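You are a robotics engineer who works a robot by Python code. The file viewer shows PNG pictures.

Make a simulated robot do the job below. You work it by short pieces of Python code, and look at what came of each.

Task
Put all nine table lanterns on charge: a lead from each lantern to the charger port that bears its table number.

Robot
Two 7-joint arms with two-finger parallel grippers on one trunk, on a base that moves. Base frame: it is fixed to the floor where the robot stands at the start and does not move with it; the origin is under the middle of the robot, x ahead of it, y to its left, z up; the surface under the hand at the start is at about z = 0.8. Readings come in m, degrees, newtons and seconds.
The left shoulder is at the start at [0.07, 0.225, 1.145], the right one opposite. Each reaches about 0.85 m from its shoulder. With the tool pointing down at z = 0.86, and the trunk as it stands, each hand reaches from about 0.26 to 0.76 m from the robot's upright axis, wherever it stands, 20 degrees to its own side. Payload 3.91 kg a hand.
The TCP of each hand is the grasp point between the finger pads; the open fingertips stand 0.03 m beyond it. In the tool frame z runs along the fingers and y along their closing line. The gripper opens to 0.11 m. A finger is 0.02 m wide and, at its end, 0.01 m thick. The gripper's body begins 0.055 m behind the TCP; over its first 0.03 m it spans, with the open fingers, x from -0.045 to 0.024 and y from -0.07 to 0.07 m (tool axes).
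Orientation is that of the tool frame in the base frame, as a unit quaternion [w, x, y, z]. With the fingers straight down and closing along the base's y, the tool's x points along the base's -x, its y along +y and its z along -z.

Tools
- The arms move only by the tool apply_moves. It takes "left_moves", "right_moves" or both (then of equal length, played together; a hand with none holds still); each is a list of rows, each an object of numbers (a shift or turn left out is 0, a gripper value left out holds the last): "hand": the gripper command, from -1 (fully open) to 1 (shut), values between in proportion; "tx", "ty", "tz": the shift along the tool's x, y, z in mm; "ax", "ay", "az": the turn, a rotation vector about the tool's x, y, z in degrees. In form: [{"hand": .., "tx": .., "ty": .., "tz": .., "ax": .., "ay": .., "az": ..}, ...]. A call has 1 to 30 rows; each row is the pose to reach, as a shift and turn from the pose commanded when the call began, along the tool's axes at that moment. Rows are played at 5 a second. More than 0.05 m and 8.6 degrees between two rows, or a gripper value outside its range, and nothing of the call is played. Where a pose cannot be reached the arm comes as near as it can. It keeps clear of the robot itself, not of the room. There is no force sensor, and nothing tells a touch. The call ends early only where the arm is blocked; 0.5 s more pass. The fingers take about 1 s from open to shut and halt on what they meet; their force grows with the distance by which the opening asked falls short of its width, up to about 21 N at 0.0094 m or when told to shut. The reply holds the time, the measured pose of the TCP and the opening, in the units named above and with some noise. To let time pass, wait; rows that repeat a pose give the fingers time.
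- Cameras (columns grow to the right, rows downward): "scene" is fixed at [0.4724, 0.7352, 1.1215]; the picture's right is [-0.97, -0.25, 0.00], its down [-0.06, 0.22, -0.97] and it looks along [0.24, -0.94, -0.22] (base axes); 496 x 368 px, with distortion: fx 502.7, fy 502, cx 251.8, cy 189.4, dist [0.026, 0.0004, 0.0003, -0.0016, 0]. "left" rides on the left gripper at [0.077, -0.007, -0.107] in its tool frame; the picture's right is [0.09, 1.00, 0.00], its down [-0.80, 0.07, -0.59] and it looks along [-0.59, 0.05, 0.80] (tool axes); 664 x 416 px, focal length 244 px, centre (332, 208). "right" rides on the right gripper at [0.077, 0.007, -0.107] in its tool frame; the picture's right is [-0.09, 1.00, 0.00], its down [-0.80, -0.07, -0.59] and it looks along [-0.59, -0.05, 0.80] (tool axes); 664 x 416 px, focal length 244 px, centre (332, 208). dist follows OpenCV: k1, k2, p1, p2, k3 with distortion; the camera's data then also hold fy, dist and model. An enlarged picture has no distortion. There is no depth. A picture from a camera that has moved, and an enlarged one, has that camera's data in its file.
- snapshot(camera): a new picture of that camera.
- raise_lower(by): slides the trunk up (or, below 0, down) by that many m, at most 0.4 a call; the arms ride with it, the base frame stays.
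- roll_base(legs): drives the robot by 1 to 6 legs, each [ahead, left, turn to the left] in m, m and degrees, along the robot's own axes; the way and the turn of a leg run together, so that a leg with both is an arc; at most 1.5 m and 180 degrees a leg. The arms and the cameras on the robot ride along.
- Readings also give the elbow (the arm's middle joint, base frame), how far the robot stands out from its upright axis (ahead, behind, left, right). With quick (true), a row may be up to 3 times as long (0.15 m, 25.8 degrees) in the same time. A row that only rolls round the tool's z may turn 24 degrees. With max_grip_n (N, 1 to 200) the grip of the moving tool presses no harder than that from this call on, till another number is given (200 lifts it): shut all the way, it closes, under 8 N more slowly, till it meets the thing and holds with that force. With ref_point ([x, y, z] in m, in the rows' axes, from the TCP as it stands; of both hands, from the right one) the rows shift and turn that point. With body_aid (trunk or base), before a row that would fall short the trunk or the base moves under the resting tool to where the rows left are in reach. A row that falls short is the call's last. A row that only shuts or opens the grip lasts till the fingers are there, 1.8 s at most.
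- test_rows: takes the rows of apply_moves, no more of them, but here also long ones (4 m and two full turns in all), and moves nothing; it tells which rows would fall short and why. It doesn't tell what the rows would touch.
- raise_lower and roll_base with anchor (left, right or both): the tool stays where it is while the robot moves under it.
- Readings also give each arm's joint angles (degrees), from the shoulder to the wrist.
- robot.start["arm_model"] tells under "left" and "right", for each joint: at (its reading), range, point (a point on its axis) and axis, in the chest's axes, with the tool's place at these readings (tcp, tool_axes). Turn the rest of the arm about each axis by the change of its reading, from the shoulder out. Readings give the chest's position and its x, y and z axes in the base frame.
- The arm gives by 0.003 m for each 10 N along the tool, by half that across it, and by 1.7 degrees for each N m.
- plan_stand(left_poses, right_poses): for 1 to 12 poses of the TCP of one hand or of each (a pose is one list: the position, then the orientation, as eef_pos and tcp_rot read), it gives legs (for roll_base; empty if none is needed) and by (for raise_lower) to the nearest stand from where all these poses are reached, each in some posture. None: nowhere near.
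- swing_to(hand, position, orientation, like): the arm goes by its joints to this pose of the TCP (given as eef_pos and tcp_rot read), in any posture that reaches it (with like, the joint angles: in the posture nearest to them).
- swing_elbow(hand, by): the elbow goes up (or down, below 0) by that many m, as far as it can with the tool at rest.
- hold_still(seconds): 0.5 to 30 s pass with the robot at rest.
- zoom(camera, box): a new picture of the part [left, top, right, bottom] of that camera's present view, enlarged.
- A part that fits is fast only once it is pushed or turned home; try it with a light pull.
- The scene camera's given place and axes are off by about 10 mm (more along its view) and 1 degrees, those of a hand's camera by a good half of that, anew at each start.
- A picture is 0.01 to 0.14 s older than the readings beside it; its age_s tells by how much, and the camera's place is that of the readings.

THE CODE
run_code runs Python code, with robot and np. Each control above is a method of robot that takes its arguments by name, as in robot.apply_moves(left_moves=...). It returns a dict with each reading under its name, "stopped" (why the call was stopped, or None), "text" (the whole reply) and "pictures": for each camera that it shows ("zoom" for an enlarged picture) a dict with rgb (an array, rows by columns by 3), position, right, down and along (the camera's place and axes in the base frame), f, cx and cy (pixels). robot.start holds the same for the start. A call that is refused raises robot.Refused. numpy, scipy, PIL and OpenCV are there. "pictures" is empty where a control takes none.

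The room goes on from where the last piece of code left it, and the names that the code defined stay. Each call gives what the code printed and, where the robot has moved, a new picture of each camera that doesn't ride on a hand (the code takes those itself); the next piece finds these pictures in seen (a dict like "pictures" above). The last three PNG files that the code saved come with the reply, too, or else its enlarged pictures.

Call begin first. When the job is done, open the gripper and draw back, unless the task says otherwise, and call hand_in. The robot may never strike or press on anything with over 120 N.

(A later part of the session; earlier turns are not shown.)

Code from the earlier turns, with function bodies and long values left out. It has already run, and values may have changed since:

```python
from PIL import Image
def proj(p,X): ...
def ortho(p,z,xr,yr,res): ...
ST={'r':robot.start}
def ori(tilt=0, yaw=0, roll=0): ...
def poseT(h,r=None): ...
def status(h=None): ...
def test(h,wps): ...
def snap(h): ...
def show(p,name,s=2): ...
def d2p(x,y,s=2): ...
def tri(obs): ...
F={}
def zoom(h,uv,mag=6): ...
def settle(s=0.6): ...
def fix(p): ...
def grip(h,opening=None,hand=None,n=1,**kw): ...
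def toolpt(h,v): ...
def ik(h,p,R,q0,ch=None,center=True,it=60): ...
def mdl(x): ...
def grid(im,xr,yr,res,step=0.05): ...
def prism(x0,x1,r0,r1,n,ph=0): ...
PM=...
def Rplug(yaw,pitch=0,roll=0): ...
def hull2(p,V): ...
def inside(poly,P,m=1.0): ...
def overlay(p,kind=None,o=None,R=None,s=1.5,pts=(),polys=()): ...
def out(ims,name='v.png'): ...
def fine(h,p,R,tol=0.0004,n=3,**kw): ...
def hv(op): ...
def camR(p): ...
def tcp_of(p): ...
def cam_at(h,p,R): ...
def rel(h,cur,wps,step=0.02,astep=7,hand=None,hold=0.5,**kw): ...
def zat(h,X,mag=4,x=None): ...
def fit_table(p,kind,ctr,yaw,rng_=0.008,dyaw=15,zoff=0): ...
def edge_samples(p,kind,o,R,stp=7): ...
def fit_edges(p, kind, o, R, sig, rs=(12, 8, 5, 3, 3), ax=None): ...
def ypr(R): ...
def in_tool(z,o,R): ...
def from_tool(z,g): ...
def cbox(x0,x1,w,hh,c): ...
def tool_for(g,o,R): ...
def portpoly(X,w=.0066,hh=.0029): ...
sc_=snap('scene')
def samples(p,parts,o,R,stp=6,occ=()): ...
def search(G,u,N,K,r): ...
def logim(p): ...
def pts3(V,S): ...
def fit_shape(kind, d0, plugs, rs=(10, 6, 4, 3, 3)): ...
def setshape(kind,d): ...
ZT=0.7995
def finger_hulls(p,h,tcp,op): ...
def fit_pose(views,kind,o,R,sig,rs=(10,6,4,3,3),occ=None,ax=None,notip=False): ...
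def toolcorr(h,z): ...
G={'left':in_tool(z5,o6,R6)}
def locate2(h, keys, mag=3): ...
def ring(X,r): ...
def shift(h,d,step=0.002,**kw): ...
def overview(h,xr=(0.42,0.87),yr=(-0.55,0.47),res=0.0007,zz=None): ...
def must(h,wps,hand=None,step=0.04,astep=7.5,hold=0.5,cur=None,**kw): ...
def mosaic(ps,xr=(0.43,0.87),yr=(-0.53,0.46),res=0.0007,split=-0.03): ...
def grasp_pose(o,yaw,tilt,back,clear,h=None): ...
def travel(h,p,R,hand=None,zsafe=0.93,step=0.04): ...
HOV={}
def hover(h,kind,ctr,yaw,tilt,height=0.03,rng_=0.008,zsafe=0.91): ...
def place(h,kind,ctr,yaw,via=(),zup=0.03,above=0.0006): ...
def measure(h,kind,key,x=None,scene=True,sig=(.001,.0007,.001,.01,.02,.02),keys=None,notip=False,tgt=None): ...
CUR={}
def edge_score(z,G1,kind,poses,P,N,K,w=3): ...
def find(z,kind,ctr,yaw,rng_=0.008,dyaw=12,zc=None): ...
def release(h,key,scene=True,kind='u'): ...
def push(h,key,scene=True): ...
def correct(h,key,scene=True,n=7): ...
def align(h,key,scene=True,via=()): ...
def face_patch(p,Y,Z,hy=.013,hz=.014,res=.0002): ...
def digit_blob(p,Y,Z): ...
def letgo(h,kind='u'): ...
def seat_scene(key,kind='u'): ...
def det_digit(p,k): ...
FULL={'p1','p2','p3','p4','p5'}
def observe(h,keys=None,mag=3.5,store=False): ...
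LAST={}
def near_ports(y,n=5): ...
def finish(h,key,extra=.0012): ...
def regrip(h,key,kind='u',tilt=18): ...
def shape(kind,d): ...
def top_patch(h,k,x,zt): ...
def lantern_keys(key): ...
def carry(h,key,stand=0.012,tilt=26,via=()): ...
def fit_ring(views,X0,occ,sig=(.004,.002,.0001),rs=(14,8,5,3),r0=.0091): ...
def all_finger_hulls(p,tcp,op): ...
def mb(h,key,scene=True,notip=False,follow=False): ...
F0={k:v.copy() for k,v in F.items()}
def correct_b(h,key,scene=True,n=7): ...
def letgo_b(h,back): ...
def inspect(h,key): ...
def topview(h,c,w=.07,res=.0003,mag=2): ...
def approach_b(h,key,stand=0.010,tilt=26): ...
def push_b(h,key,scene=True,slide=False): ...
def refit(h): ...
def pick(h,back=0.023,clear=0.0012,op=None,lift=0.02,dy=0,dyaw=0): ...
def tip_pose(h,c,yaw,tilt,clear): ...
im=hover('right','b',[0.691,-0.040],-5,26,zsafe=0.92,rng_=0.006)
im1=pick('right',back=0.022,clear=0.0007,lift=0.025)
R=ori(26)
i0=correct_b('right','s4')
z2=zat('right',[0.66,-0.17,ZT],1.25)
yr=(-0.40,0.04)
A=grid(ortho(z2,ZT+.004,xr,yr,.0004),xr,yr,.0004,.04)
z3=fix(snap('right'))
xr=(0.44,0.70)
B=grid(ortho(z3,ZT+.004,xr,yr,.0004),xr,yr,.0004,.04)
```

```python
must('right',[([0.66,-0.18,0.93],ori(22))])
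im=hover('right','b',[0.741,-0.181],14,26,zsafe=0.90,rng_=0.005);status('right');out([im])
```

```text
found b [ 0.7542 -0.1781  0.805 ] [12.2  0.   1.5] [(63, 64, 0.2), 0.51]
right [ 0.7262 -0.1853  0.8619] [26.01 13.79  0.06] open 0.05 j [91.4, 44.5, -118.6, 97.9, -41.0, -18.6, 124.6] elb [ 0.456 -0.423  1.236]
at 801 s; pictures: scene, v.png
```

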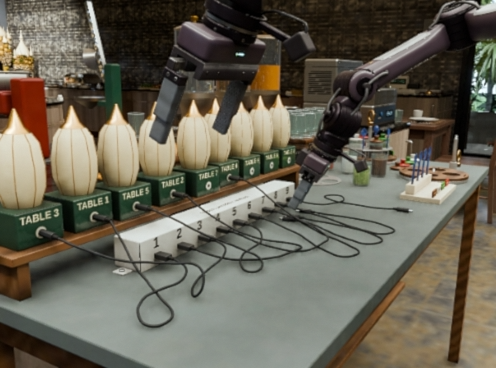

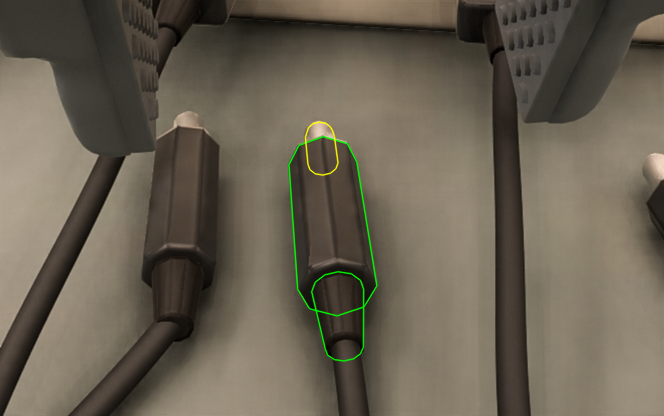

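```python
im1=pick('right',back=0.022,clear=0.0007,lift=0.025,op=0.018,dy=-0.002)
out([LAST['pre'][:,130:534],im1[:,130:534]]);g=G['right'][0]*1000;ab=(10-g[0])*.438-(g[2]-31)*.899;print(ab)
assert ab>3 and 0.0098<ST['r']['right_opening']<0.012
R=ori(26);must('right',[([0.70,-0.18,0.94],ori(26,5)),([0.70,-0.08,0.955],R),([0.75,-0.035,0.94],R)],step=.015);status('right')
out([LAST['pre'][:,130:534],im1[:,130:534],overlay(fix(zoom('scene',(270,235),2.5)),s=1.4)])
```

```text
last step [-0.6  2.3 -3.6] dz -0.2 [(73, 79, 0.7)]
held 0.0104 g [-11.5   0.3  36.1] exp [-11.8  -0.   36.5] ypr [0.5 0.1 8.4] [(57, 62, 0.8)]
4.843708775931283
right [ 0.7508 -0.0347  0.9392] [25.8   0.31 -0.04] open 0.0104 j [96.6, 16.0, -109.3, 86.0, -63.9, -16.9, 159.0] elb [ 0.528 -0.29   1.267]
at 814 s; pictures: scene, v.png
```

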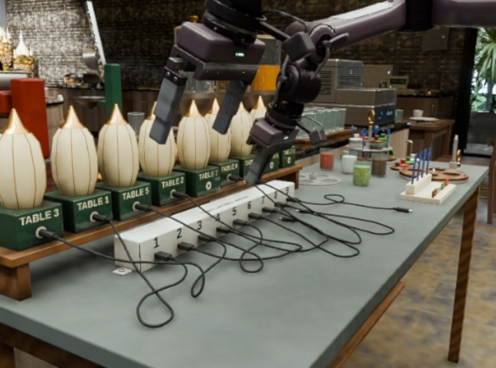

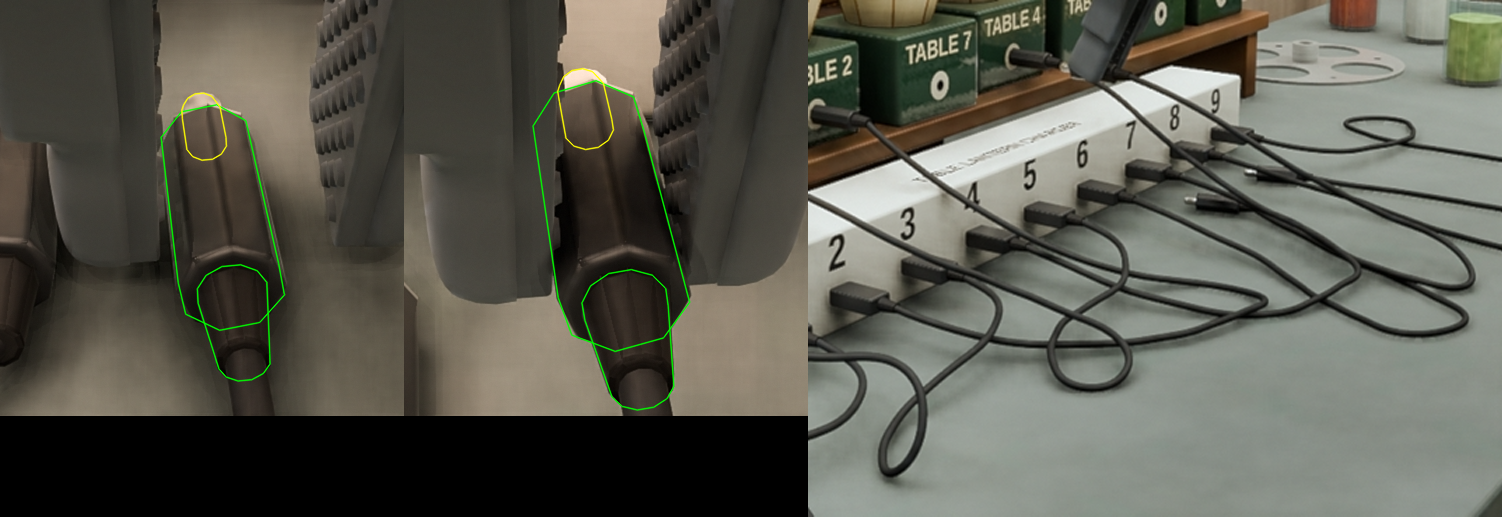

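```python
def correct_b(h,key,scene=True,n=7):
    Lt=PM['b']['Lt']
    for i in range(n):
        o,Rp,S,ims=mb(h,key,scene);e=o+Rp.apply([Lt*.6,0,0])-S;e[0]=o[0]-S[0]
        tol=.0005+.00005*i
        if abs(e[1])<tol and abs(e[2])<tol and e[0]>-Lt-.005: break
        cur=poseT(h);y,pt,_=ypr(Rp);dR=Rplug(-y if abs(y)>1.5 else 0,-pt if abs(pt)>2.5 else 0)
        oc=toolpt(h,G[h][0]);d=np.array([-Lt-.0035-e[0],-(o-S)[1] if abs(y)>1.5 else -e[1],-(o-S)[2] if abs(pt)>2.5 else -e[2]])
        d[1:]*=0.75 if i==0 else 0.5
        p=oc+d+dR.apply(cur[0]-oc);R=dR*cur[1]
        rel(h,cur,[(p-[.008,0,0],R),(p-[.008,0,0],R),(p,R)],step=0.0025)
    else: out(ims);raise RuntimeError('not aligned')
    CUR[h]=(o,Rp,S);status(h);return ims
approach_b('right','s7');i0=correct_b('right','s7');out(i0)
ims=push_b('right','s7',slide=True);letgo_b('right',CUR['right'][0]-.001);FULL.add('s7');F['s7']=CUR['right'][1].copy();out(i0+inspect('right','s7'))
```

```text
plug-s7 [-20.3  -0.9  -0.8] ypr [ 0.6 -0.1  6.1] slip [-0.1 -0.1  0.1] [(58, 59, 0.6), (31, 33, 0.5)] ring moved [-0.2  0.1  0. ] [(36, 0.1), (120, 0.0)] 4
  plug-s7 [-12.1  -0.3  -0.6] ypr [0.9 0.1 6.7] slip [-0.1  0.2 -0.2] [(58, 60, 1.0), (31, 32, 0.5)] ring moved [-0.1  0.1  0. ] [(15, 0.0), (96, 0.0)] 4
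  plug-s7 [-13.9   0.9  -0.2] ypr [0.8 0.3 7.1] slip [-0. -0. -0.] [(57, 59, 1.0), (29, 32, 0.5)] ring moved [-0.1  0.1  0.1] [(14, 0.1), (101, 0.1)] 4
  plug-s7 [-13.8  -0.3  -0.3] ypr [0.8 0.2 6.9] slip [ 0.1 -0.   0. ] [(59, 60, 1.0), (30, 32, 0.6)] ring moved [-0.  0.  0.] [(17, 0.0), (103, 0.0)] 4
right [ 0.8312 -0.0317  0.916 ] [26.03  0.32 -0.01] open 0.0104 j [93.1, 7.0, -111.9, 61.4, -57.6, -8.9, 146.1] elb [ 0.537 -0.242  1.239]
  read [15.4  0.9  0.1]
  plug-s7 [-0.4  0.1  0.2] ypr [ 1.1 -0.5  7.4] slip [-0.1 -0.   0.4] [(55, 56, 0.6), (22, 24, 0.5)] ring moved [-0.1  0.2  0.1] [(12, 0.1), (40, 0.3)] 3
   abs [-0.5  0.3  0.3] over 3.4
  plug-s7 [-0.2 -0.2 -0.1] ypr [ 0.9 -0.7  6.8] slip [ 0.4  0.1 -0.6] [(56, 57, 0.9), (21, 22, 0.5)] ring moved [0.8 0.1 0. ] [(12, 0.4), (37, 0.5)] 2
   abs [ 0.6 -0.1 -0.1] over 3.8
  plug-s7 [-0.1 -0.3 -0.1] ypr [ 0.5 -0.7  3.7] slip [ 0.  -0.2  0.1] [(54, 56, 0.7), (23, 24, 0.6)] ring moved [1.7 0.3 0. ] [(12, 0.2), (37, 0.5)] 2
   abs [ 1.5 -0.  -0.1] over 4.2
  plug-s7 [-0.1 -0.1 -0.1] ypr [ 0.5 -0.3  3.3] slip [-0.2 -0.1  0.3] [(53, 54, 0.5), (23, 24, 0.5)] ring moved [2.7 0.1 0.2] [(12, 0.0), (37, 0.5)] 2
   abs [ 2.6 -0.   0.1] over 4.5
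  plug-s7 [ 0.1 -0.  -0.1] ypr [ 0.5 -0.   3.4] slip [ 0.  0. -0.] [(50, 53, 0.9), (23, 24, 0.5)] ring moved [ 4.7 -0.9  0.1] [(12, 0.1), (37, 0.0)] 1
   abs [ 4.8 -1.  -0. ] over 3.8
  plug-s7 [-0.1  0.3  0. ] ypr [1.  0.1 6.4] slip [ 0.2  0.2 -0.2] [(52, 54, 0.7), (20, 24, 0.5)] ring moved [ 8.4 -0.5  0.1] [(12, 0.1), (35, 0.0)] 1
   abs [ 8.2 -0.1  0.1] over 1.7
  plug-s7 [-0.4 -0.7 -0.2] ypr [ 0.9 -0.9  8.4] slip [ 0.4  0.1 -0.6] [(53, 56, 0.6), (15, 21, 0.9)] ring moved [ 9.9 -0.1 -0. ] [(12, 1.1), (32, 0.5)] 0
   abs [ 9.5 -0.8 -0.3] over 3.4
  plug-s7 [-0.2  0.4  0.1] ypr [0.9 0.7 8.7] slip [-0.7 -0.2  1. ] [(50, 53, 0.6), (19, 24, 0.5)] ring moved [13.1 -1.4  0. ] [(12, 0.3), (34, 0.1)] 0
   abs [13.  -1.   0.1] over 1.4
  plug-s7 [ 2.6 -0.  -1.6] ypr [1.  0.5 8.8] slip [ 0.1  0.  -0.2] [(50, 53, 0.7), (14, 23, 1.5)] ring moved [10.7 -0.2  0. ] [(12, 0.1), (8, 0.5)] 0
   abs [13.3 -0.2 -1.6] over 4.1
  plug-s7 [-0.2  0.2  0.1] ypr [ 1.  -0.2  8.7] slip [ 0.1  0.  -0.1] [(50, 53, 0.6), (18, 23, 0.5)] ring moved [12.2 -0.2  0. ] [(11, 0.0), (32, 0.0)] 0
   abs [12.  -0.   0.1] over 6.7
s7 gap [ 0.  -0.1 -0. ] [ 0.1  0.5 -0.8] [(32, 44, 0.6), (43, 66, 0.4)] ring moved [12.3 -0.3 -0.1] [(87, 0.5), (85, 0.0)]
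at 846 s; pictures: scene, v.png
```

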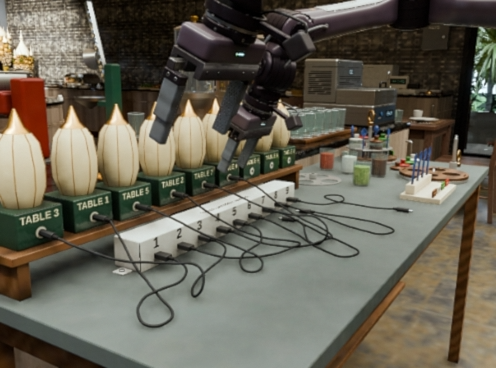

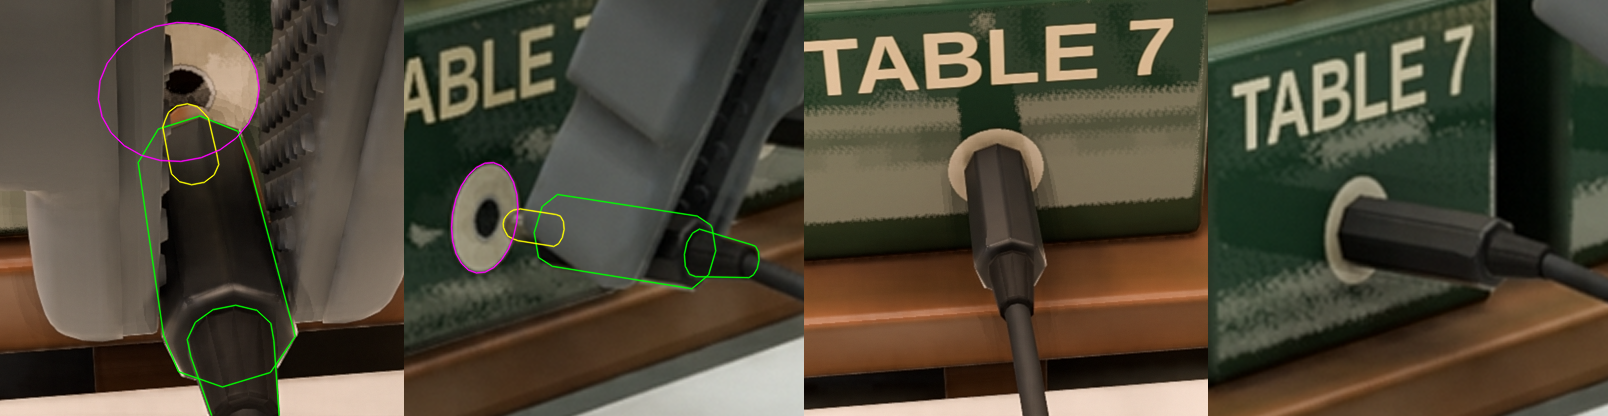

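```python
F['s7']=F0['s7']+[.0123,-.0003,0]
must('right',[([0.74,-0.08,0.99],ori(22)),([0.62,-0.21,0.97],ori(10))],hand=-1)
z2=zat('right',[0.68,-0.21,ZT],1.25);xr=(0.55,0.82);yr=(-0.44,0.0)
out([grid(ortho(z2,ZT+.004,xr,yr,.0004),xr,yr,.0004,.04)])
```

```text
at 849 s; pictures: scene, v.png
```

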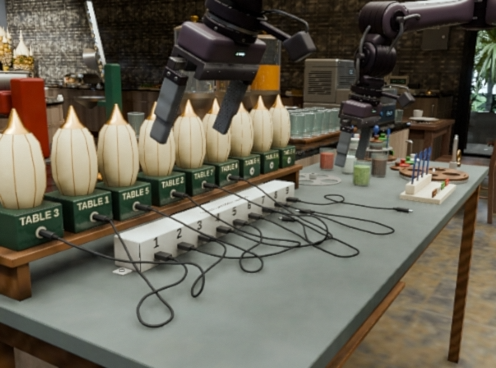

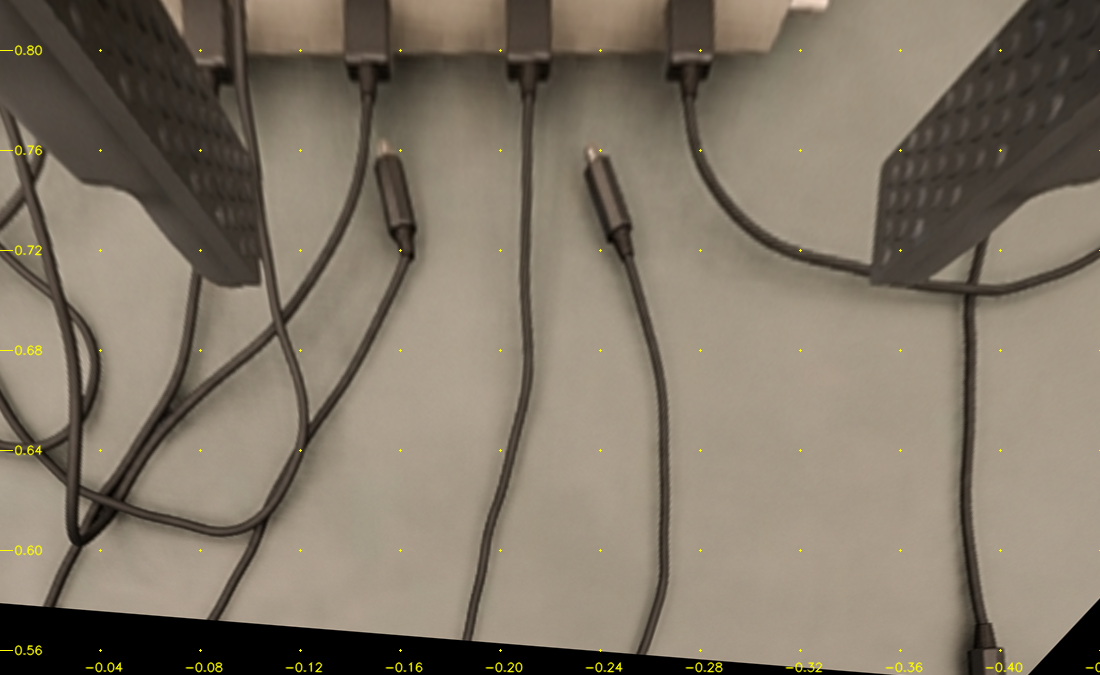

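```python
im=hover('right','b',[0.740,-0.243],17,26,zsafe=0.91,rng_=0.006)
assert np.linalg.norm(HOV['right']['o'][:2]-[0.753,-0.239])<.006
im1=pick('right',back=0.022,clear=0.0007,lift=0.025,op=0.022)
out([LAST['pre'][:,130:534],im1[:,130:534]]);g=G['right'][0]*1000;ab=(10-g[0])*.438-(g[2]-31)*.899;print(ab)
assert ab>3 and 0.0098<ST['r']['right_opening']<0.012
R=ori(26);must('right',[([0.71,-0.26,0.93],ori(26,5)),([0.72,-0.38,0.94],R),([0.77,-0.425,0.935],R)],step=.015);status('right')
out([LAST['pre'][:,130:534],im1[:,130:534],overlay(fix(zoom('scene',(320,205),3)),s=1.4)])
```

```text
found b [ 0.7538 -0.2365  0.8051] [18.8  0.   0.9] [(62, 64, 0.1), 0.53]
last step [-0.7 -1.1 -0.7] dz -1.1 [(77, 78, 0.5)]
held 0.0104 g [-11.7   0.5  37.4] exp [-11.4   0.   37.3] ypr [0.6 0.8 9. ] [(57, 61, 0.7)]
3.7572173591580054
right [ 0.77   -0.4229  0.9346] [26.05 -0.16 -0.02] open 0.0104 j [100.1, 64.5, -114.3, 83.3, -50.7, -2.8, 109.5] elb [ 0.381 -0.489  1.246]
at 864 s; pictures: scene, v.png
```

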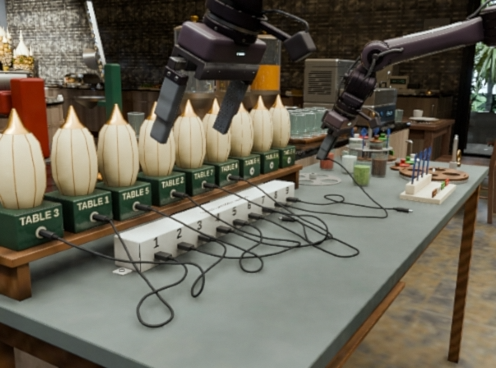

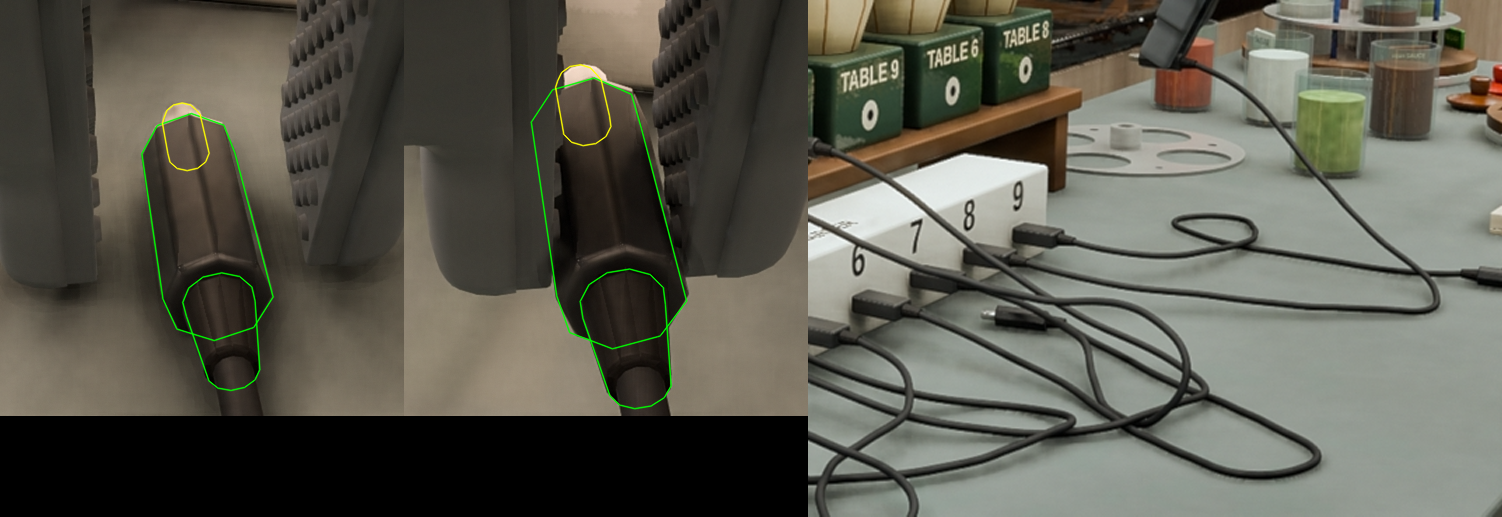

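```python
approach_b('right','s8');i0=correct_b('right','s8');out(i0)
ims=push_b('right','s8');letgo_b('right',CUR['right'][0]-.001);FULL.add('s8');i1=inspect('right','s8');out(i0+i1)
must('right',[([0.74,-0.40,0.99],ori(22)),([0.57,-0.35,0.98],ori(14))],hand=-1)
z2=fix(snap('right'));xr=(0.50,0.84);yr=(-0.55,-0.1)
out([grid(ortho(z2,ZT+.004,xr,yr,.0005),xr,yr,.0005,.04)],'w.png')
```

```text
plug-s8 [-19.9   0.    1. ] ypr [0.8 0.8 9.4] slip [-0.   0.  -0.5] [(47, 59, 1.1), (32, 33, 0.4)] ring moved [-0.2  0.1 -0.1] [(29, 0.4), (120, 0.0)] 2
  plug-s8 [-13.   -0.6   0.9] ypr [0.7 0.9 9.8] slip [0. 0. 0.] [(51, 57, 0.9), (33, 34, 0.5)] ring moved [-0.3  0.1 -0. ] [(17, 0.4), (102, 0.1)] 2
  plug-s8 [-12.7   1.1  -0.4] ypr [0.6 1.1 9.5] slip [ 0.  -0.  -0.1] [(52, 57, 1.0), (31, 33, 0.5)] ring moved [-0.2  0.3 -0.1] [(14, 0.4), (101, 0.0)] 2
  plug-s8 [-13.4   0.   -0.6] ypr [0.7 0.9 9.7] slip [-0.   0.   0.1] [(51, 57, 0.9), (33, 34, 0.4)] ring moved [-0.3  0.1 -0. ] [(16, 0.4), (102, 0.1)] 2
right [ 0.8436 -0.4287  0.9162] [26.02 -0.    0.18] open 0.0104 j [93.7, 48.9, -114.0, 59.1, -46.9, 6.5, 106.1] elb [ 0.446 -0.439  1.236]
  read [13.1  0.2  0.4]
  plug-s8 [-0.5 -0.1  0.2] ypr [ 0.9  0.4 10.4] slip [0.1 0.1 0. ] [(46, 53, 1.0), (24, 25, 0.5)] ring moved [-0.3  0.3 -0. ] [(12, 0.5), (44, 0.3)] 1
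   abs [-0.7  0.2  0.1] over 3.5
  plug-s8 [-0.1  0.2  0.2] ypr [ 1.1 -0.2 10.3] slip [ 0.4  0.1 -0.6] [(47, 53, 0.9), (22, 23, 0.5)] ring moved [-0.   0.3  0. ] [(12, 0.0), (30, 0.3)] 1
   abs [-0.2  0.5  0.2] over 4.3
  plug-s8 [-0.3 -0.   0.2] ypr [ 1.1  0.3 10.3] slip [-0.7 -0.1  1. ] [(48, 54, 0.8), (26, 27, 0.4)] ring moved [ 0.3 -0.3 -0. ] [(12, 0.3), (43, 0.0)] 1
   abs [-0.  -0.3  0.1] over 5.5
s8 gap [ 0.8  0.  -0.9] [ 0.3 -0.4 -3.3] [(26, 41, 2.4), (52, 52, 0.5)] ring moved [-0.2 -0.1 -0. ] [(87, 0.5), (50, 0.5)]
at 890 s; pictures: scene, v.png, w.png
```

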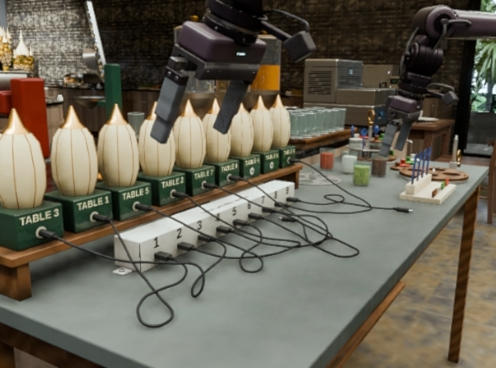

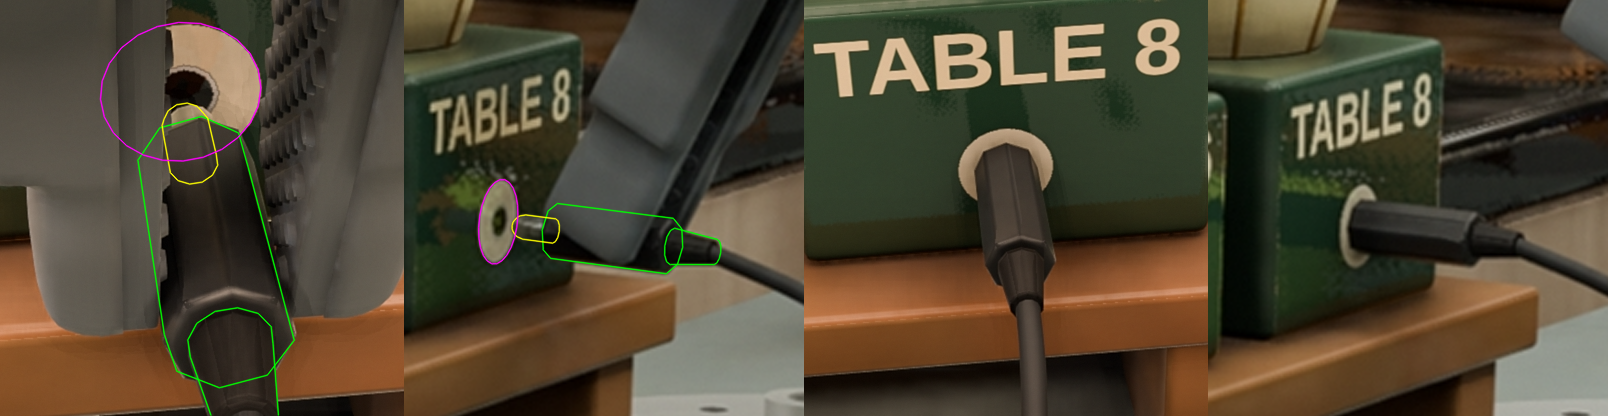

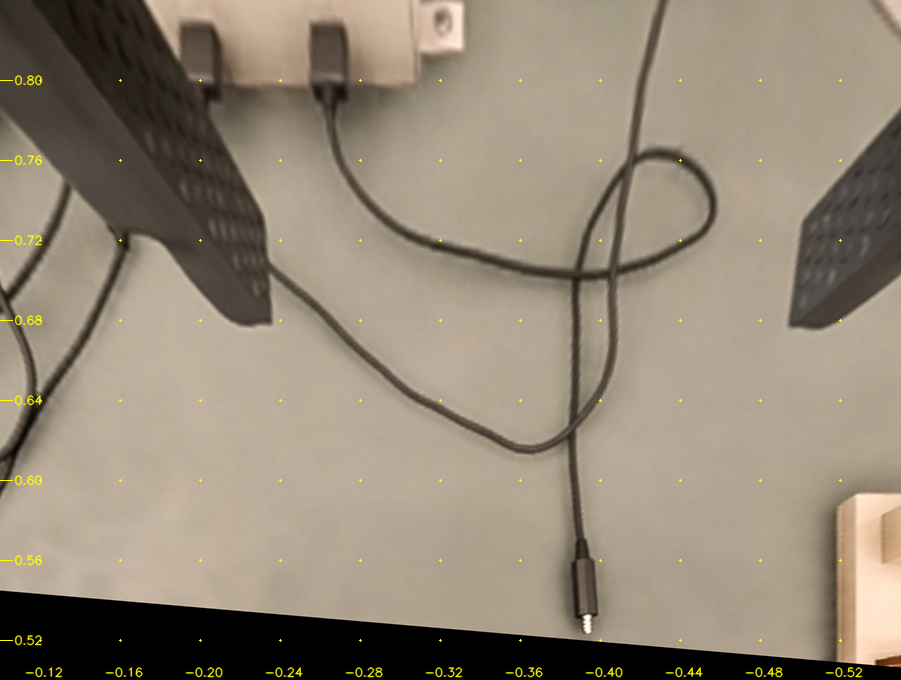

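```python
o=np.array([0.546,-0.392,0])+Rplug(183).apply([.013,0,0]);pg,Rg=grasp_pose(o,183,26,.022,.001,'right');print(pg)
W1=[([0.59,-0.36,0.96],ori(10,45)),([0.58,-0.36,0.95],ori(8,90))]
W2=[([0.57,-0.37,0.93],ori(10,135)),([0.565,-0.385,0.90],ori(18,178)),(pg+[0,0,.03],Rg),(pg,Rg)]
print(test('right',W1+W2))
q=ST['r']['right_joint angles']
for p,R in W1+W2:
    q,e,m,el=ik('right',p,R,q);print(q.round(),round(e,4),round(m),el.round(2))
Image.new('RGB',(8,8)).save('n.png')
```

```text
[ 0.55958292 -0.39128815  0.83274633]
right hand would fall short: row 9, 10 (row 9: joint 5, 7 at its end (1 is at the shoulder); short by 0.014 m and 135.0 degrees; another posture of the arm reaches the last pose; with body_aid the robot looks for a place from which the rows are in reach)
[ 109.   81. -111.  112.  -77.    4.   77.] 0.0 7 [ 0.3  -0.52  1.24]
[ 113.   76. -119.  108.  -79.   10.   31.] 0.0 5 [ 0.32 -0.51  1.25]
[ 114.   71. -125.  103.  -79.   14.  -15.] 0.0 5 [ 0.34 -0.5   1.26]
[ 111.   59. -133.   94.  -80.   19.  -59.] 0.0 4 [ 0.4  -0.47  1.27]
[ 103.   50. -135.   84.  -80.   24.  -67.] 0.0 4 [ 0.44 -0.45  1.25]
[  97.   49. -133.   80.  -78.   22.  -67.] 0.0 6 [ 0.44 -0.44  1.23]
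at 890 s; pictures: scene, n.png
```

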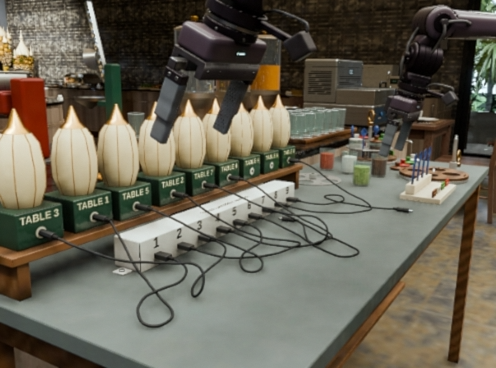

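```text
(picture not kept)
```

```python
must('right',W1,hand=hv(0.05));print(test('right',W2))
must('right',W2[:2]);status('right')
im=hover('right','b',[0.546,-0.392],183,26,zsafe=0.88,rng_=0.006);status('right');out([im])
```

```text
every row is in reach
right [ 0.5641 -0.3851  0.9009] [ 18.22 177.92  -0.15] open 0.0499 j [109.2, 60.5, -129.5, 94.4, -82.2, 17.4, -59.2] elb [ 0.388 -0.477  1.26 ]
found b [ 0.5327 -0.3933  0.8052] [-176.3    0.    -1.1] [(64, 64, 0.0), 0.57]
right [ 0.5617 -0.3907  0.8628] [  25.71 -177.17    0.08] open 0.0499 j [101.5, 52.0, -131.8, 84.5, -81.7, 21.5, -66.6] elb [ 0.431 -0.451  1.246]
at 899 s; pictures: scene, v.png
```

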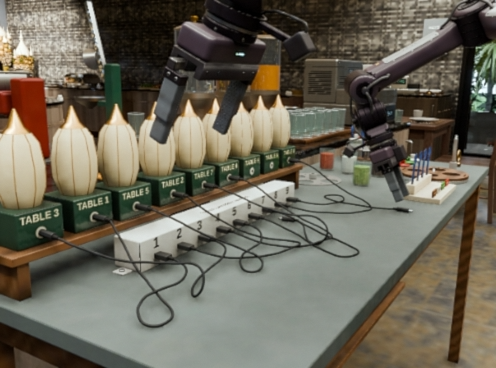

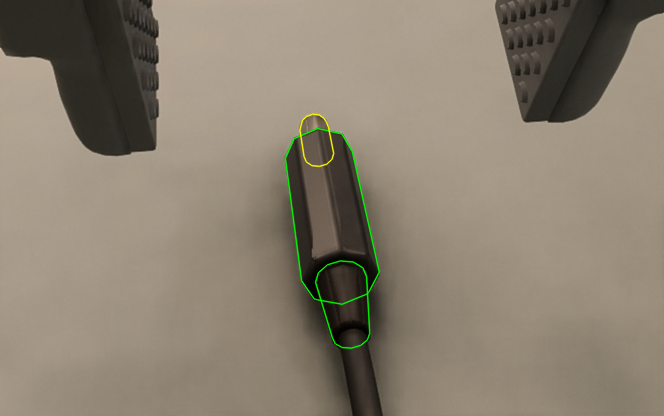

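```python
im1=pick('right',back=0.022,clear=0.0007,lift=0.025,op=0.024)
out([LAST['pre'][:,130:534],im1[:,130:534]]);g=G['right'][0]*1000;ab=(10-g[0])*.438-(g[2]-31)*.899;print(ab)
assert ab>3 and 0.0098<ST['r']['right_opening']<0.012
must('right',[([0.565,-0.37,0.885],ori(20,165)),([0.585,-0.315,0.90],ori(20,110))],step=.015,astep=6)
s1=overlay(fix(zoom('scene',(335,200),3.5)),s=1.2)
must('right',[([0.64,-0.27,0.915],ori(24,55)),([0.71,-0.24,0.93],ori(26,8))],step=.015,astep=6);status('right')
out([im1[:,130:534],s1,overlay(fix(zoom('scene',(335,200),3.5)),s=1.2)])
```

```text
last step [ 1.2  0.6 -1.5] dz -0.3 [(72, 76, 0.4)]
held 0.0105 g [-12.1   0.   37. ] exp [-11.7   0.   36.6] ypr [-0.1  0.4 -2.2] [(60, 61, 0.4)]
4.2707247162745805
right [ 0.7102 -0.2407  0.9306] [25.82  7.86  0.36] open 0.0105 j [93.8, 58.5, -104.3, 107.2, -58.2, -17.6, 127.1] elb [ 0.406 -0.471  1.228]
at 915 s; pictures: scene, v.png
```

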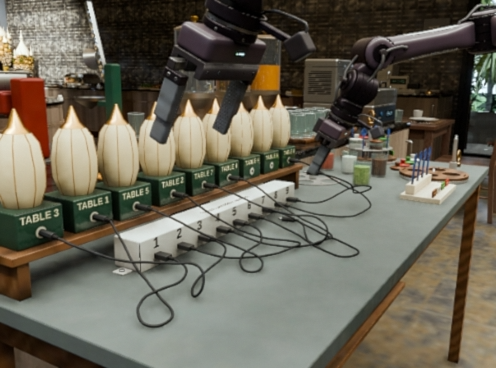

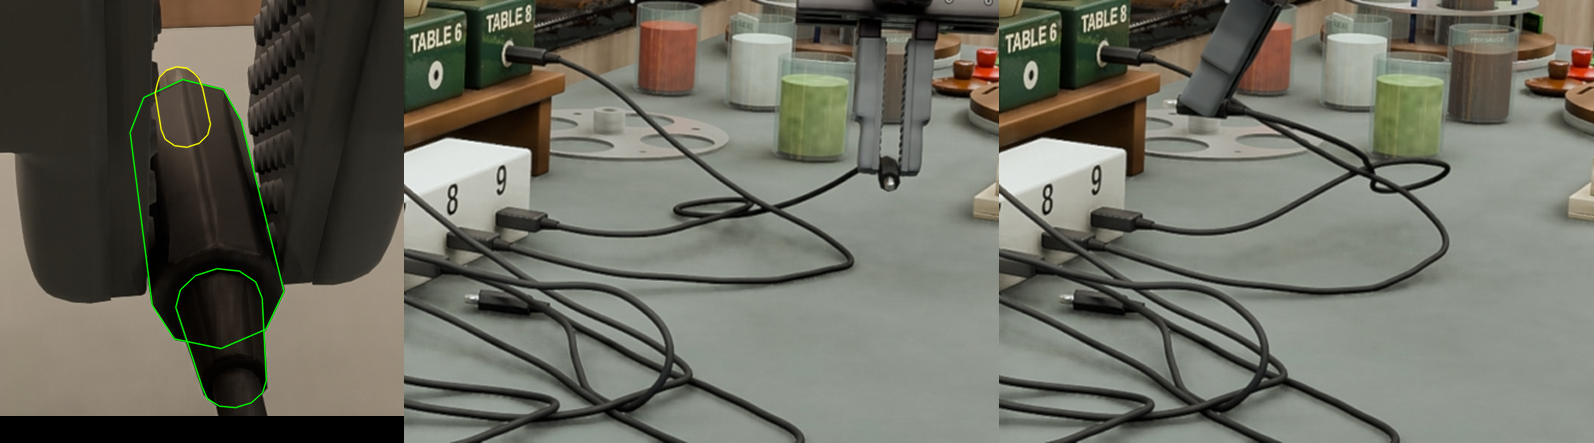

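```python
approach_b('right','s9');i0=correct_b('right','s9');out(i0+[overlay(fix(zoom('scene',(315,190),3.5)),s=1.5)])
```

```text
plug-s9 [-22.   -1.2   1.1] ypr [-0.2 -0.3 -1.8] slip [0.  0.  0.2] [(53, 60, 0.5), (24, 33, 0.5)] ring moved [-0.3  0.2  0. ] [(38, 0.0), (120, 0.0)] 3
  plug-s9 [-13.5   0.5   1.4] ypr [-0.  -0.1 -1.9] slip [ 0.1  0.1 -0.5] [(59, 59, 0.5), (30, 32, 0.5)] ring moved [-0.5  0.5 -0. ] [(15, 0.0), (102, 0.0)] 2
  plug-s9 [-13.    0.3   0.4] ypr [ 0.  -0.1 -1. ] slip [-0.  0. -0.] [(59, 59, 0.5), (27, 32, 0.5)] ring moved [-0.5  0.5 -0. ] [(15, 0.5), (102, 0.0)] 2
right [ 0.8438 -0.2288  0.9173] [26.07 -0.19 -0.13] open 0.0105 j [91.6, 35.4, -105.0, 71.5, -56.1, -10.1, 125.9] elb [ 0.495 -0.384  1.223]
at 929 s; pictures: scene, v.png
```

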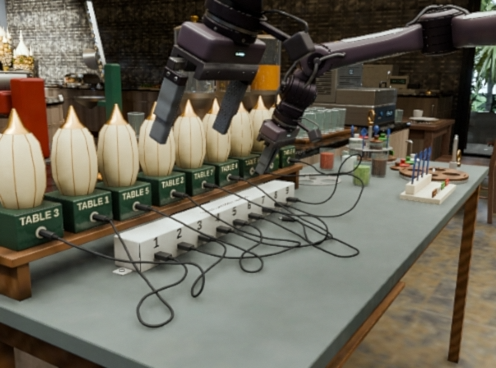

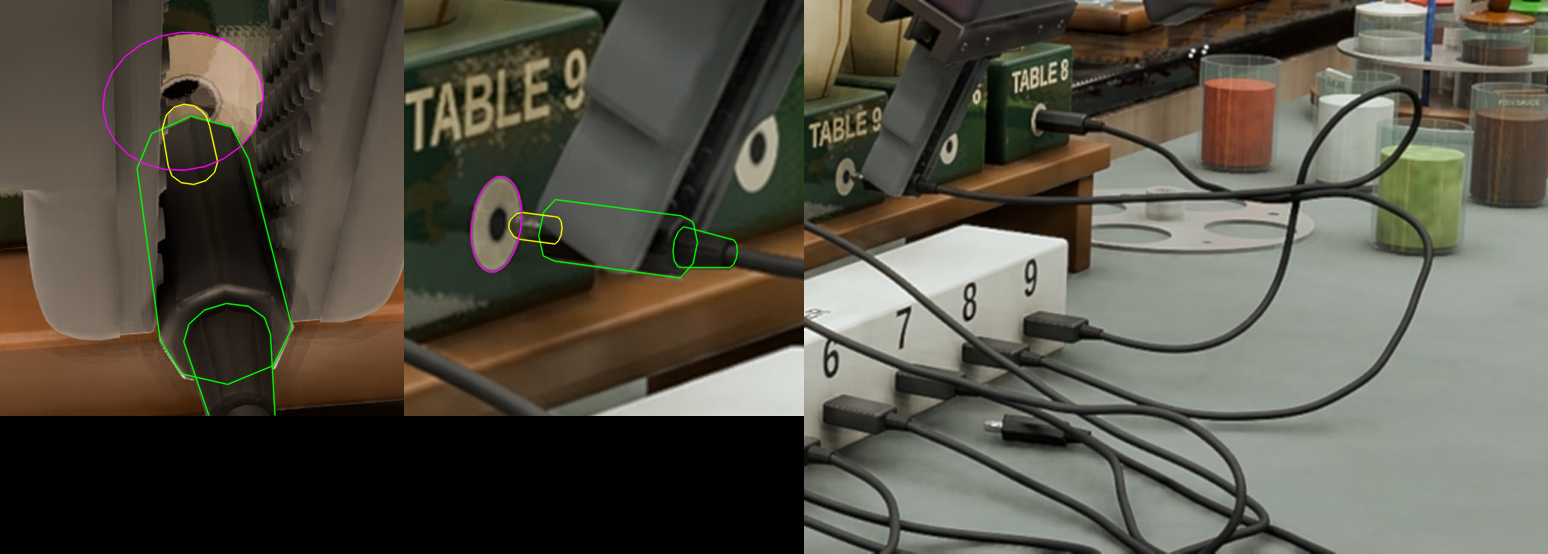

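```python
ims=push_b('right','s9');letgo_b('right',CUR['right'][0]-.001);FULL.add('s9');i1=inspect('right','s9');out(i1,'w.png')
must('right',[([0.76,-0.23,1.03],ori(22)),([0.66,-0.27,1.03],ori(16))],hand=-1)
ar=fix(snap('right'));zs=fix(zoom('scene',(315,195),3.5));show(zat('right',[0.72,-0.29,.83],1.7),'r.png',1.6);out([overlay(zs,s=1.8)])
zr=zat('right',[0.72,-0.29,.83],1.7)
```

```text
read [13.9  0.5 -0.3]
  plug-s9 [-0.5  0.1  0.1] ypr [-0.  -1.  -2.1] slip [ 0.1 -0.   0.1] [(52, 54, 0.5), (21, 25, 0.5)] ring moved [-0.4  0.5  0. ] [(13, 0.4), (41, 0.5)] 1
   abs [-0.9  0.6  0.1] over 3.4
  plug-s9 [-0.4  0.2  0.1] ypr [ 0.  -0.9 -2.4] slip [-0.1 -0.   0. ] [(51, 54, 0.5), (22, 26, 0.5)] ring moved [-0.4  0.5  0. ] [(12, 0.2), (41, 0.4)] 1
   abs [-0.8  0.6  0.1] over 4.7
  plug-s9 [-0.5  0.2  0.2] ypr [-0.1 -1.1 -2.4] slip [ 0.1  0.  -0.1] [(52, 54, 0.5), (19, 25, 0.5)] ring moved [0.3 0.3 0. ] [(12, 0.2), (42, 0.5)] 1
   abs [-0.3  0.6  0.2] over 5.6
s9 gap [ 0.6 -0.  -0.1] [-0.   3.6  1. ] [(28, 43, 1.5), (44, 59, 0.4)] ring moved [ 0.2 -0.  -0. ] [(87, 0.5), (59, 0.5)]
at 944 s; pictures: scene, w.png, r.png, v.png
```

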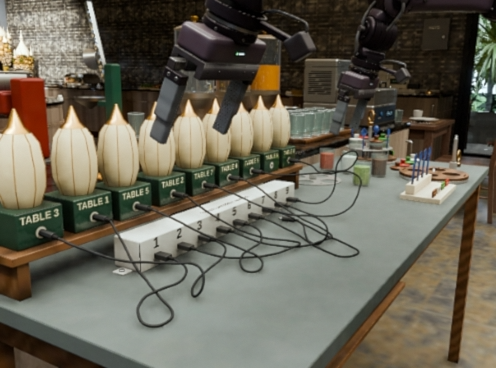

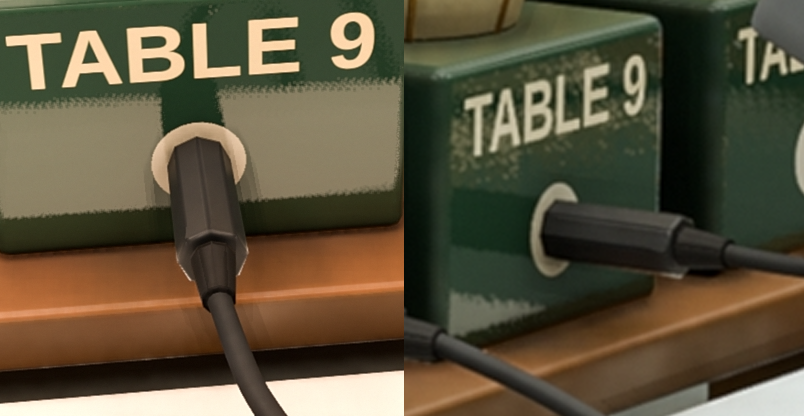

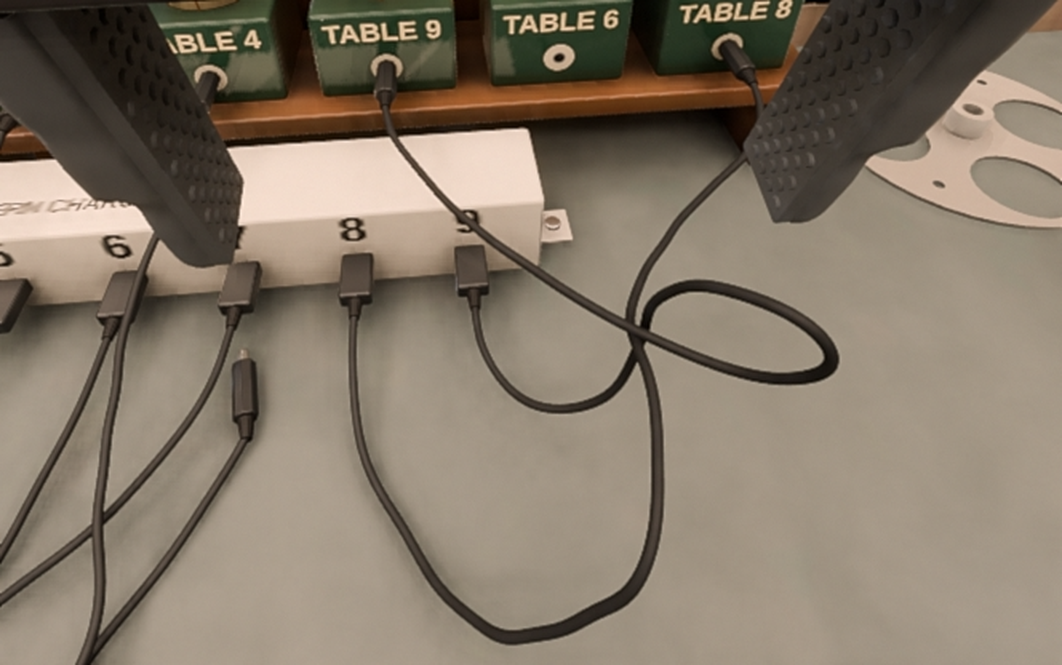

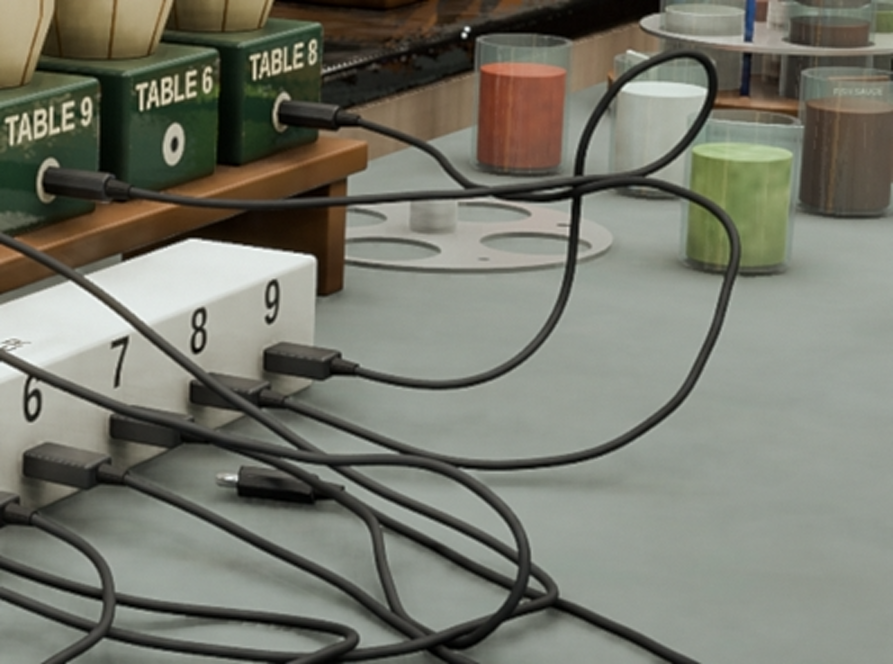

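```python
for nm,u,v in[('top',(790,300),(690,55)),('cross',(640,335),(585,183)),('right',(832,358),(712,85))]:
    print(nm,tri([(zr,d2p(*u,1.6)),(zs,(v[0]/1.8,v[1]/1.8))]))
must('right',[([0.69,-0.17,0.99],ori(10,-5)),([0.695,-0.158,0.89],ori(5,-15))],hand=hv(0.07));status('right')
x=locate2('right',near_ports(-.15,7));z2=zat('right',[0.705,-0.158,ZT],2.2,x);print(LAST['keys'])
xr=(0.65,0.78);yr=(-0.225,-0.095);out([grid(ortho(z2,ZT+.003,xr,yr,.00022),xr,yr,.00022,.01),overlay(fix(zoom('scene',proj(fix(sc_),np.array([.71,-0.158,.81])),6)),s=1.5)])
```

```text
top (array([ 0.66935644, -0.34963944,  0.94588293]), [0.002224806091145379, 0.0022248060911451767])
cross (array([ 0.69655242, -0.32154768,  0.895398  ]), [0.00016726579765290444, 0.0001672657976526302])
right (array([ 0.66151892, -0.36048715,  0.93242122]), [0.00011395947790100872, 0.00011395947790126366])
right [ 0.6951 -0.1556  0.8882] [  5.07 -15.13  -0.23] open 0.07 j [99.2, 30.1, -116.1, 90.1, -67.3, 2.8, 165.0] elb [ 0.502 -0.359  1.252]
['d5', 'd4']
at 946 s; pictures: scene, v.png
```

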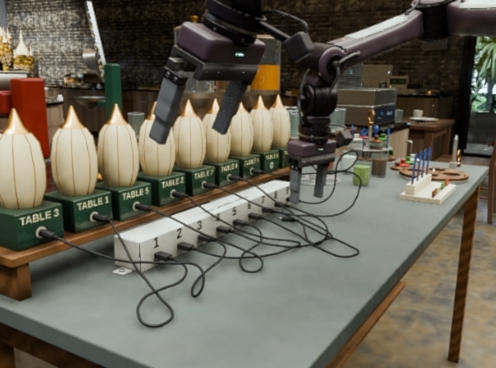

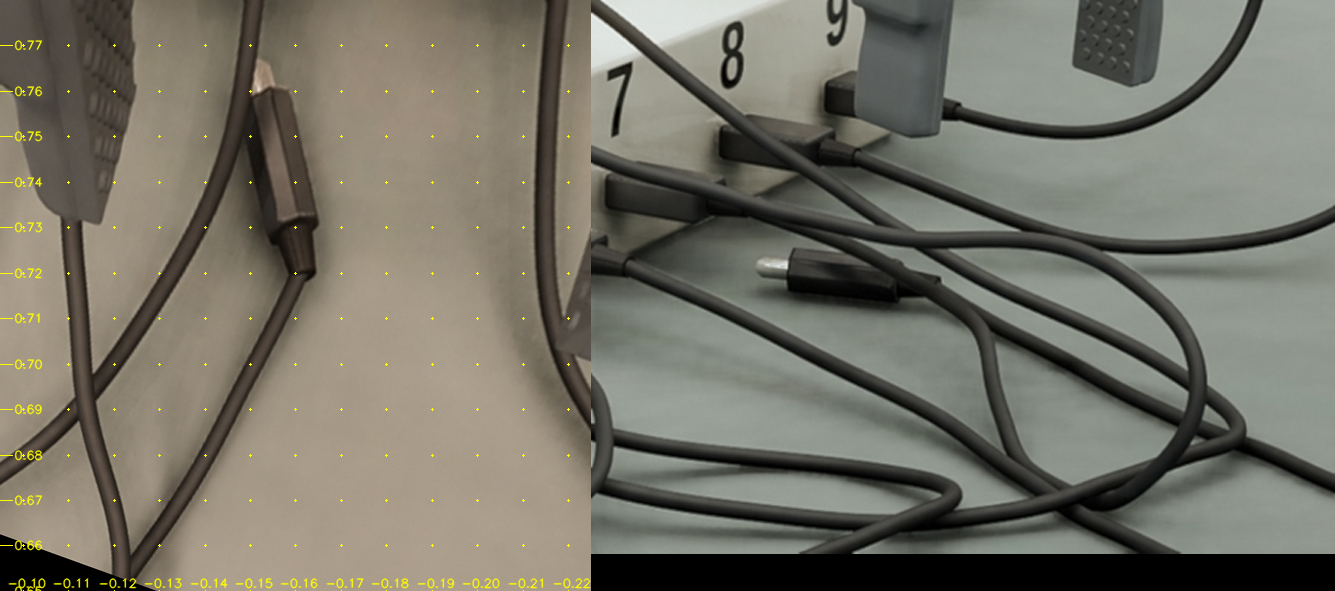

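```python
cc=np.array([0.702,-0.1528]);grip('right',0.014);p,R=tip_pose('right',cc,-15,4,0.004)
rel('right',tcp_of(z2),[(p+[0,0,.015],R),(p,R)],step=.006)
z=zat('right',np.r_[cc,ZT],3.5);cur=tcp_of(z);print((p-cur[0])*1000);i0=overlay(z,s=1)[:,130:534]
p,R=tip_pose('right',cc,-15,4,0.0005);rel('right',cur,[(p,R)],step=.002)
w=grip('right',hand=1);settle();w=ST['r']['right_opening'];print(w);out([i0,overlay(zat('right',np.r_[cc,ZT],3.5),s=1)[:,130:534]])
assert 0.0015<w<0.0045
p0,R_=poseT('right')
rel('right',(p0,R_),[(p0+[0,0,.002],R_),(p0+[-.026,-.018,.002],ori(4,-10))],step=.004)
grip('right',0.012);shift('right',[0,0,.05],step=.01);grip('right',0.07)
z2=zat('right',[0.705,-0.17,ZT],2.0);xr=(0.65,0.78);yr=(-0.235,-0.105);out([i0,grid(ortho(z2,ZT+.005,xr,yr,.0003),xr,yr,.0003,.02)])
```

```text
[-0.25716507  0.94187207  0.08687237]
0.0033
at 960 s; pictures: scene, v.png
```

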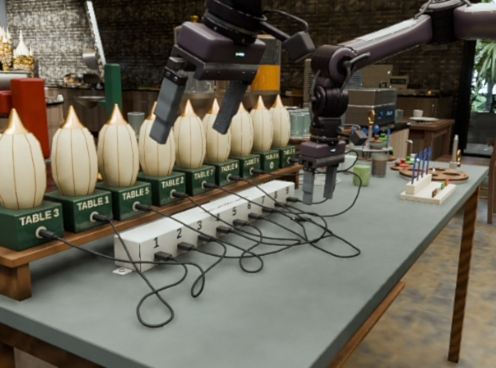

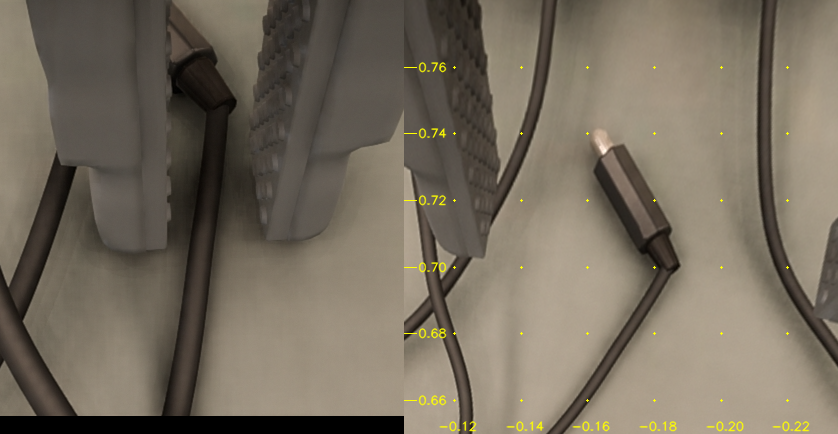

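```python
must('right',[([0.70,-0.175,0.90],ori(26,15))])
im=hover('right','b',[0.720,-0.173],25,26,zsafe=0.88,rng_=0.006);out([im])
assert np.linalg.norm(HOV['right']['o'][:2]-[0.732,-0.166])<.005
im1=pick('right',back=0.022,clear=0.0007,lift=0.025,op=0.024,dyaw=-5)
out([LAST['pre'][:,130:534],im1[:,130:534]]);g=G['right'][0]*1000;ab=(10-g[0])*.438-(g[2]-31)*.899;print(ab)
assert ab>3 and 0.0098<ST['r']['right_opening']<0.012
R=ori(26);must('right',[([0.71,-0.17,0.94],ori(26,5)),([0.77,-0.19,0.985],R)],step=.015)
s1=overlay(fix(zoom('scene',(300,205),2.6)),s=1.4)
out([im1[:,130:534],s1])
```

```text
found b [ 0.7312 -0.1662  0.8051] [29.6 -0.  -3.6] [(64, 65, 0.2), 0.53]
last step [ 0.7 -0.1 -2.5] dz 0.2 [(73, 78, 0.5)]
held 0.011 g [-12.4  -0.1  36.4] exp [-12.   -0.   36.1] ypr [ -0.5   0.6 -10. ] [(63, 63, 0.5)]
4.9938607839053635
at 974 s; pictures: scene, v.png
```

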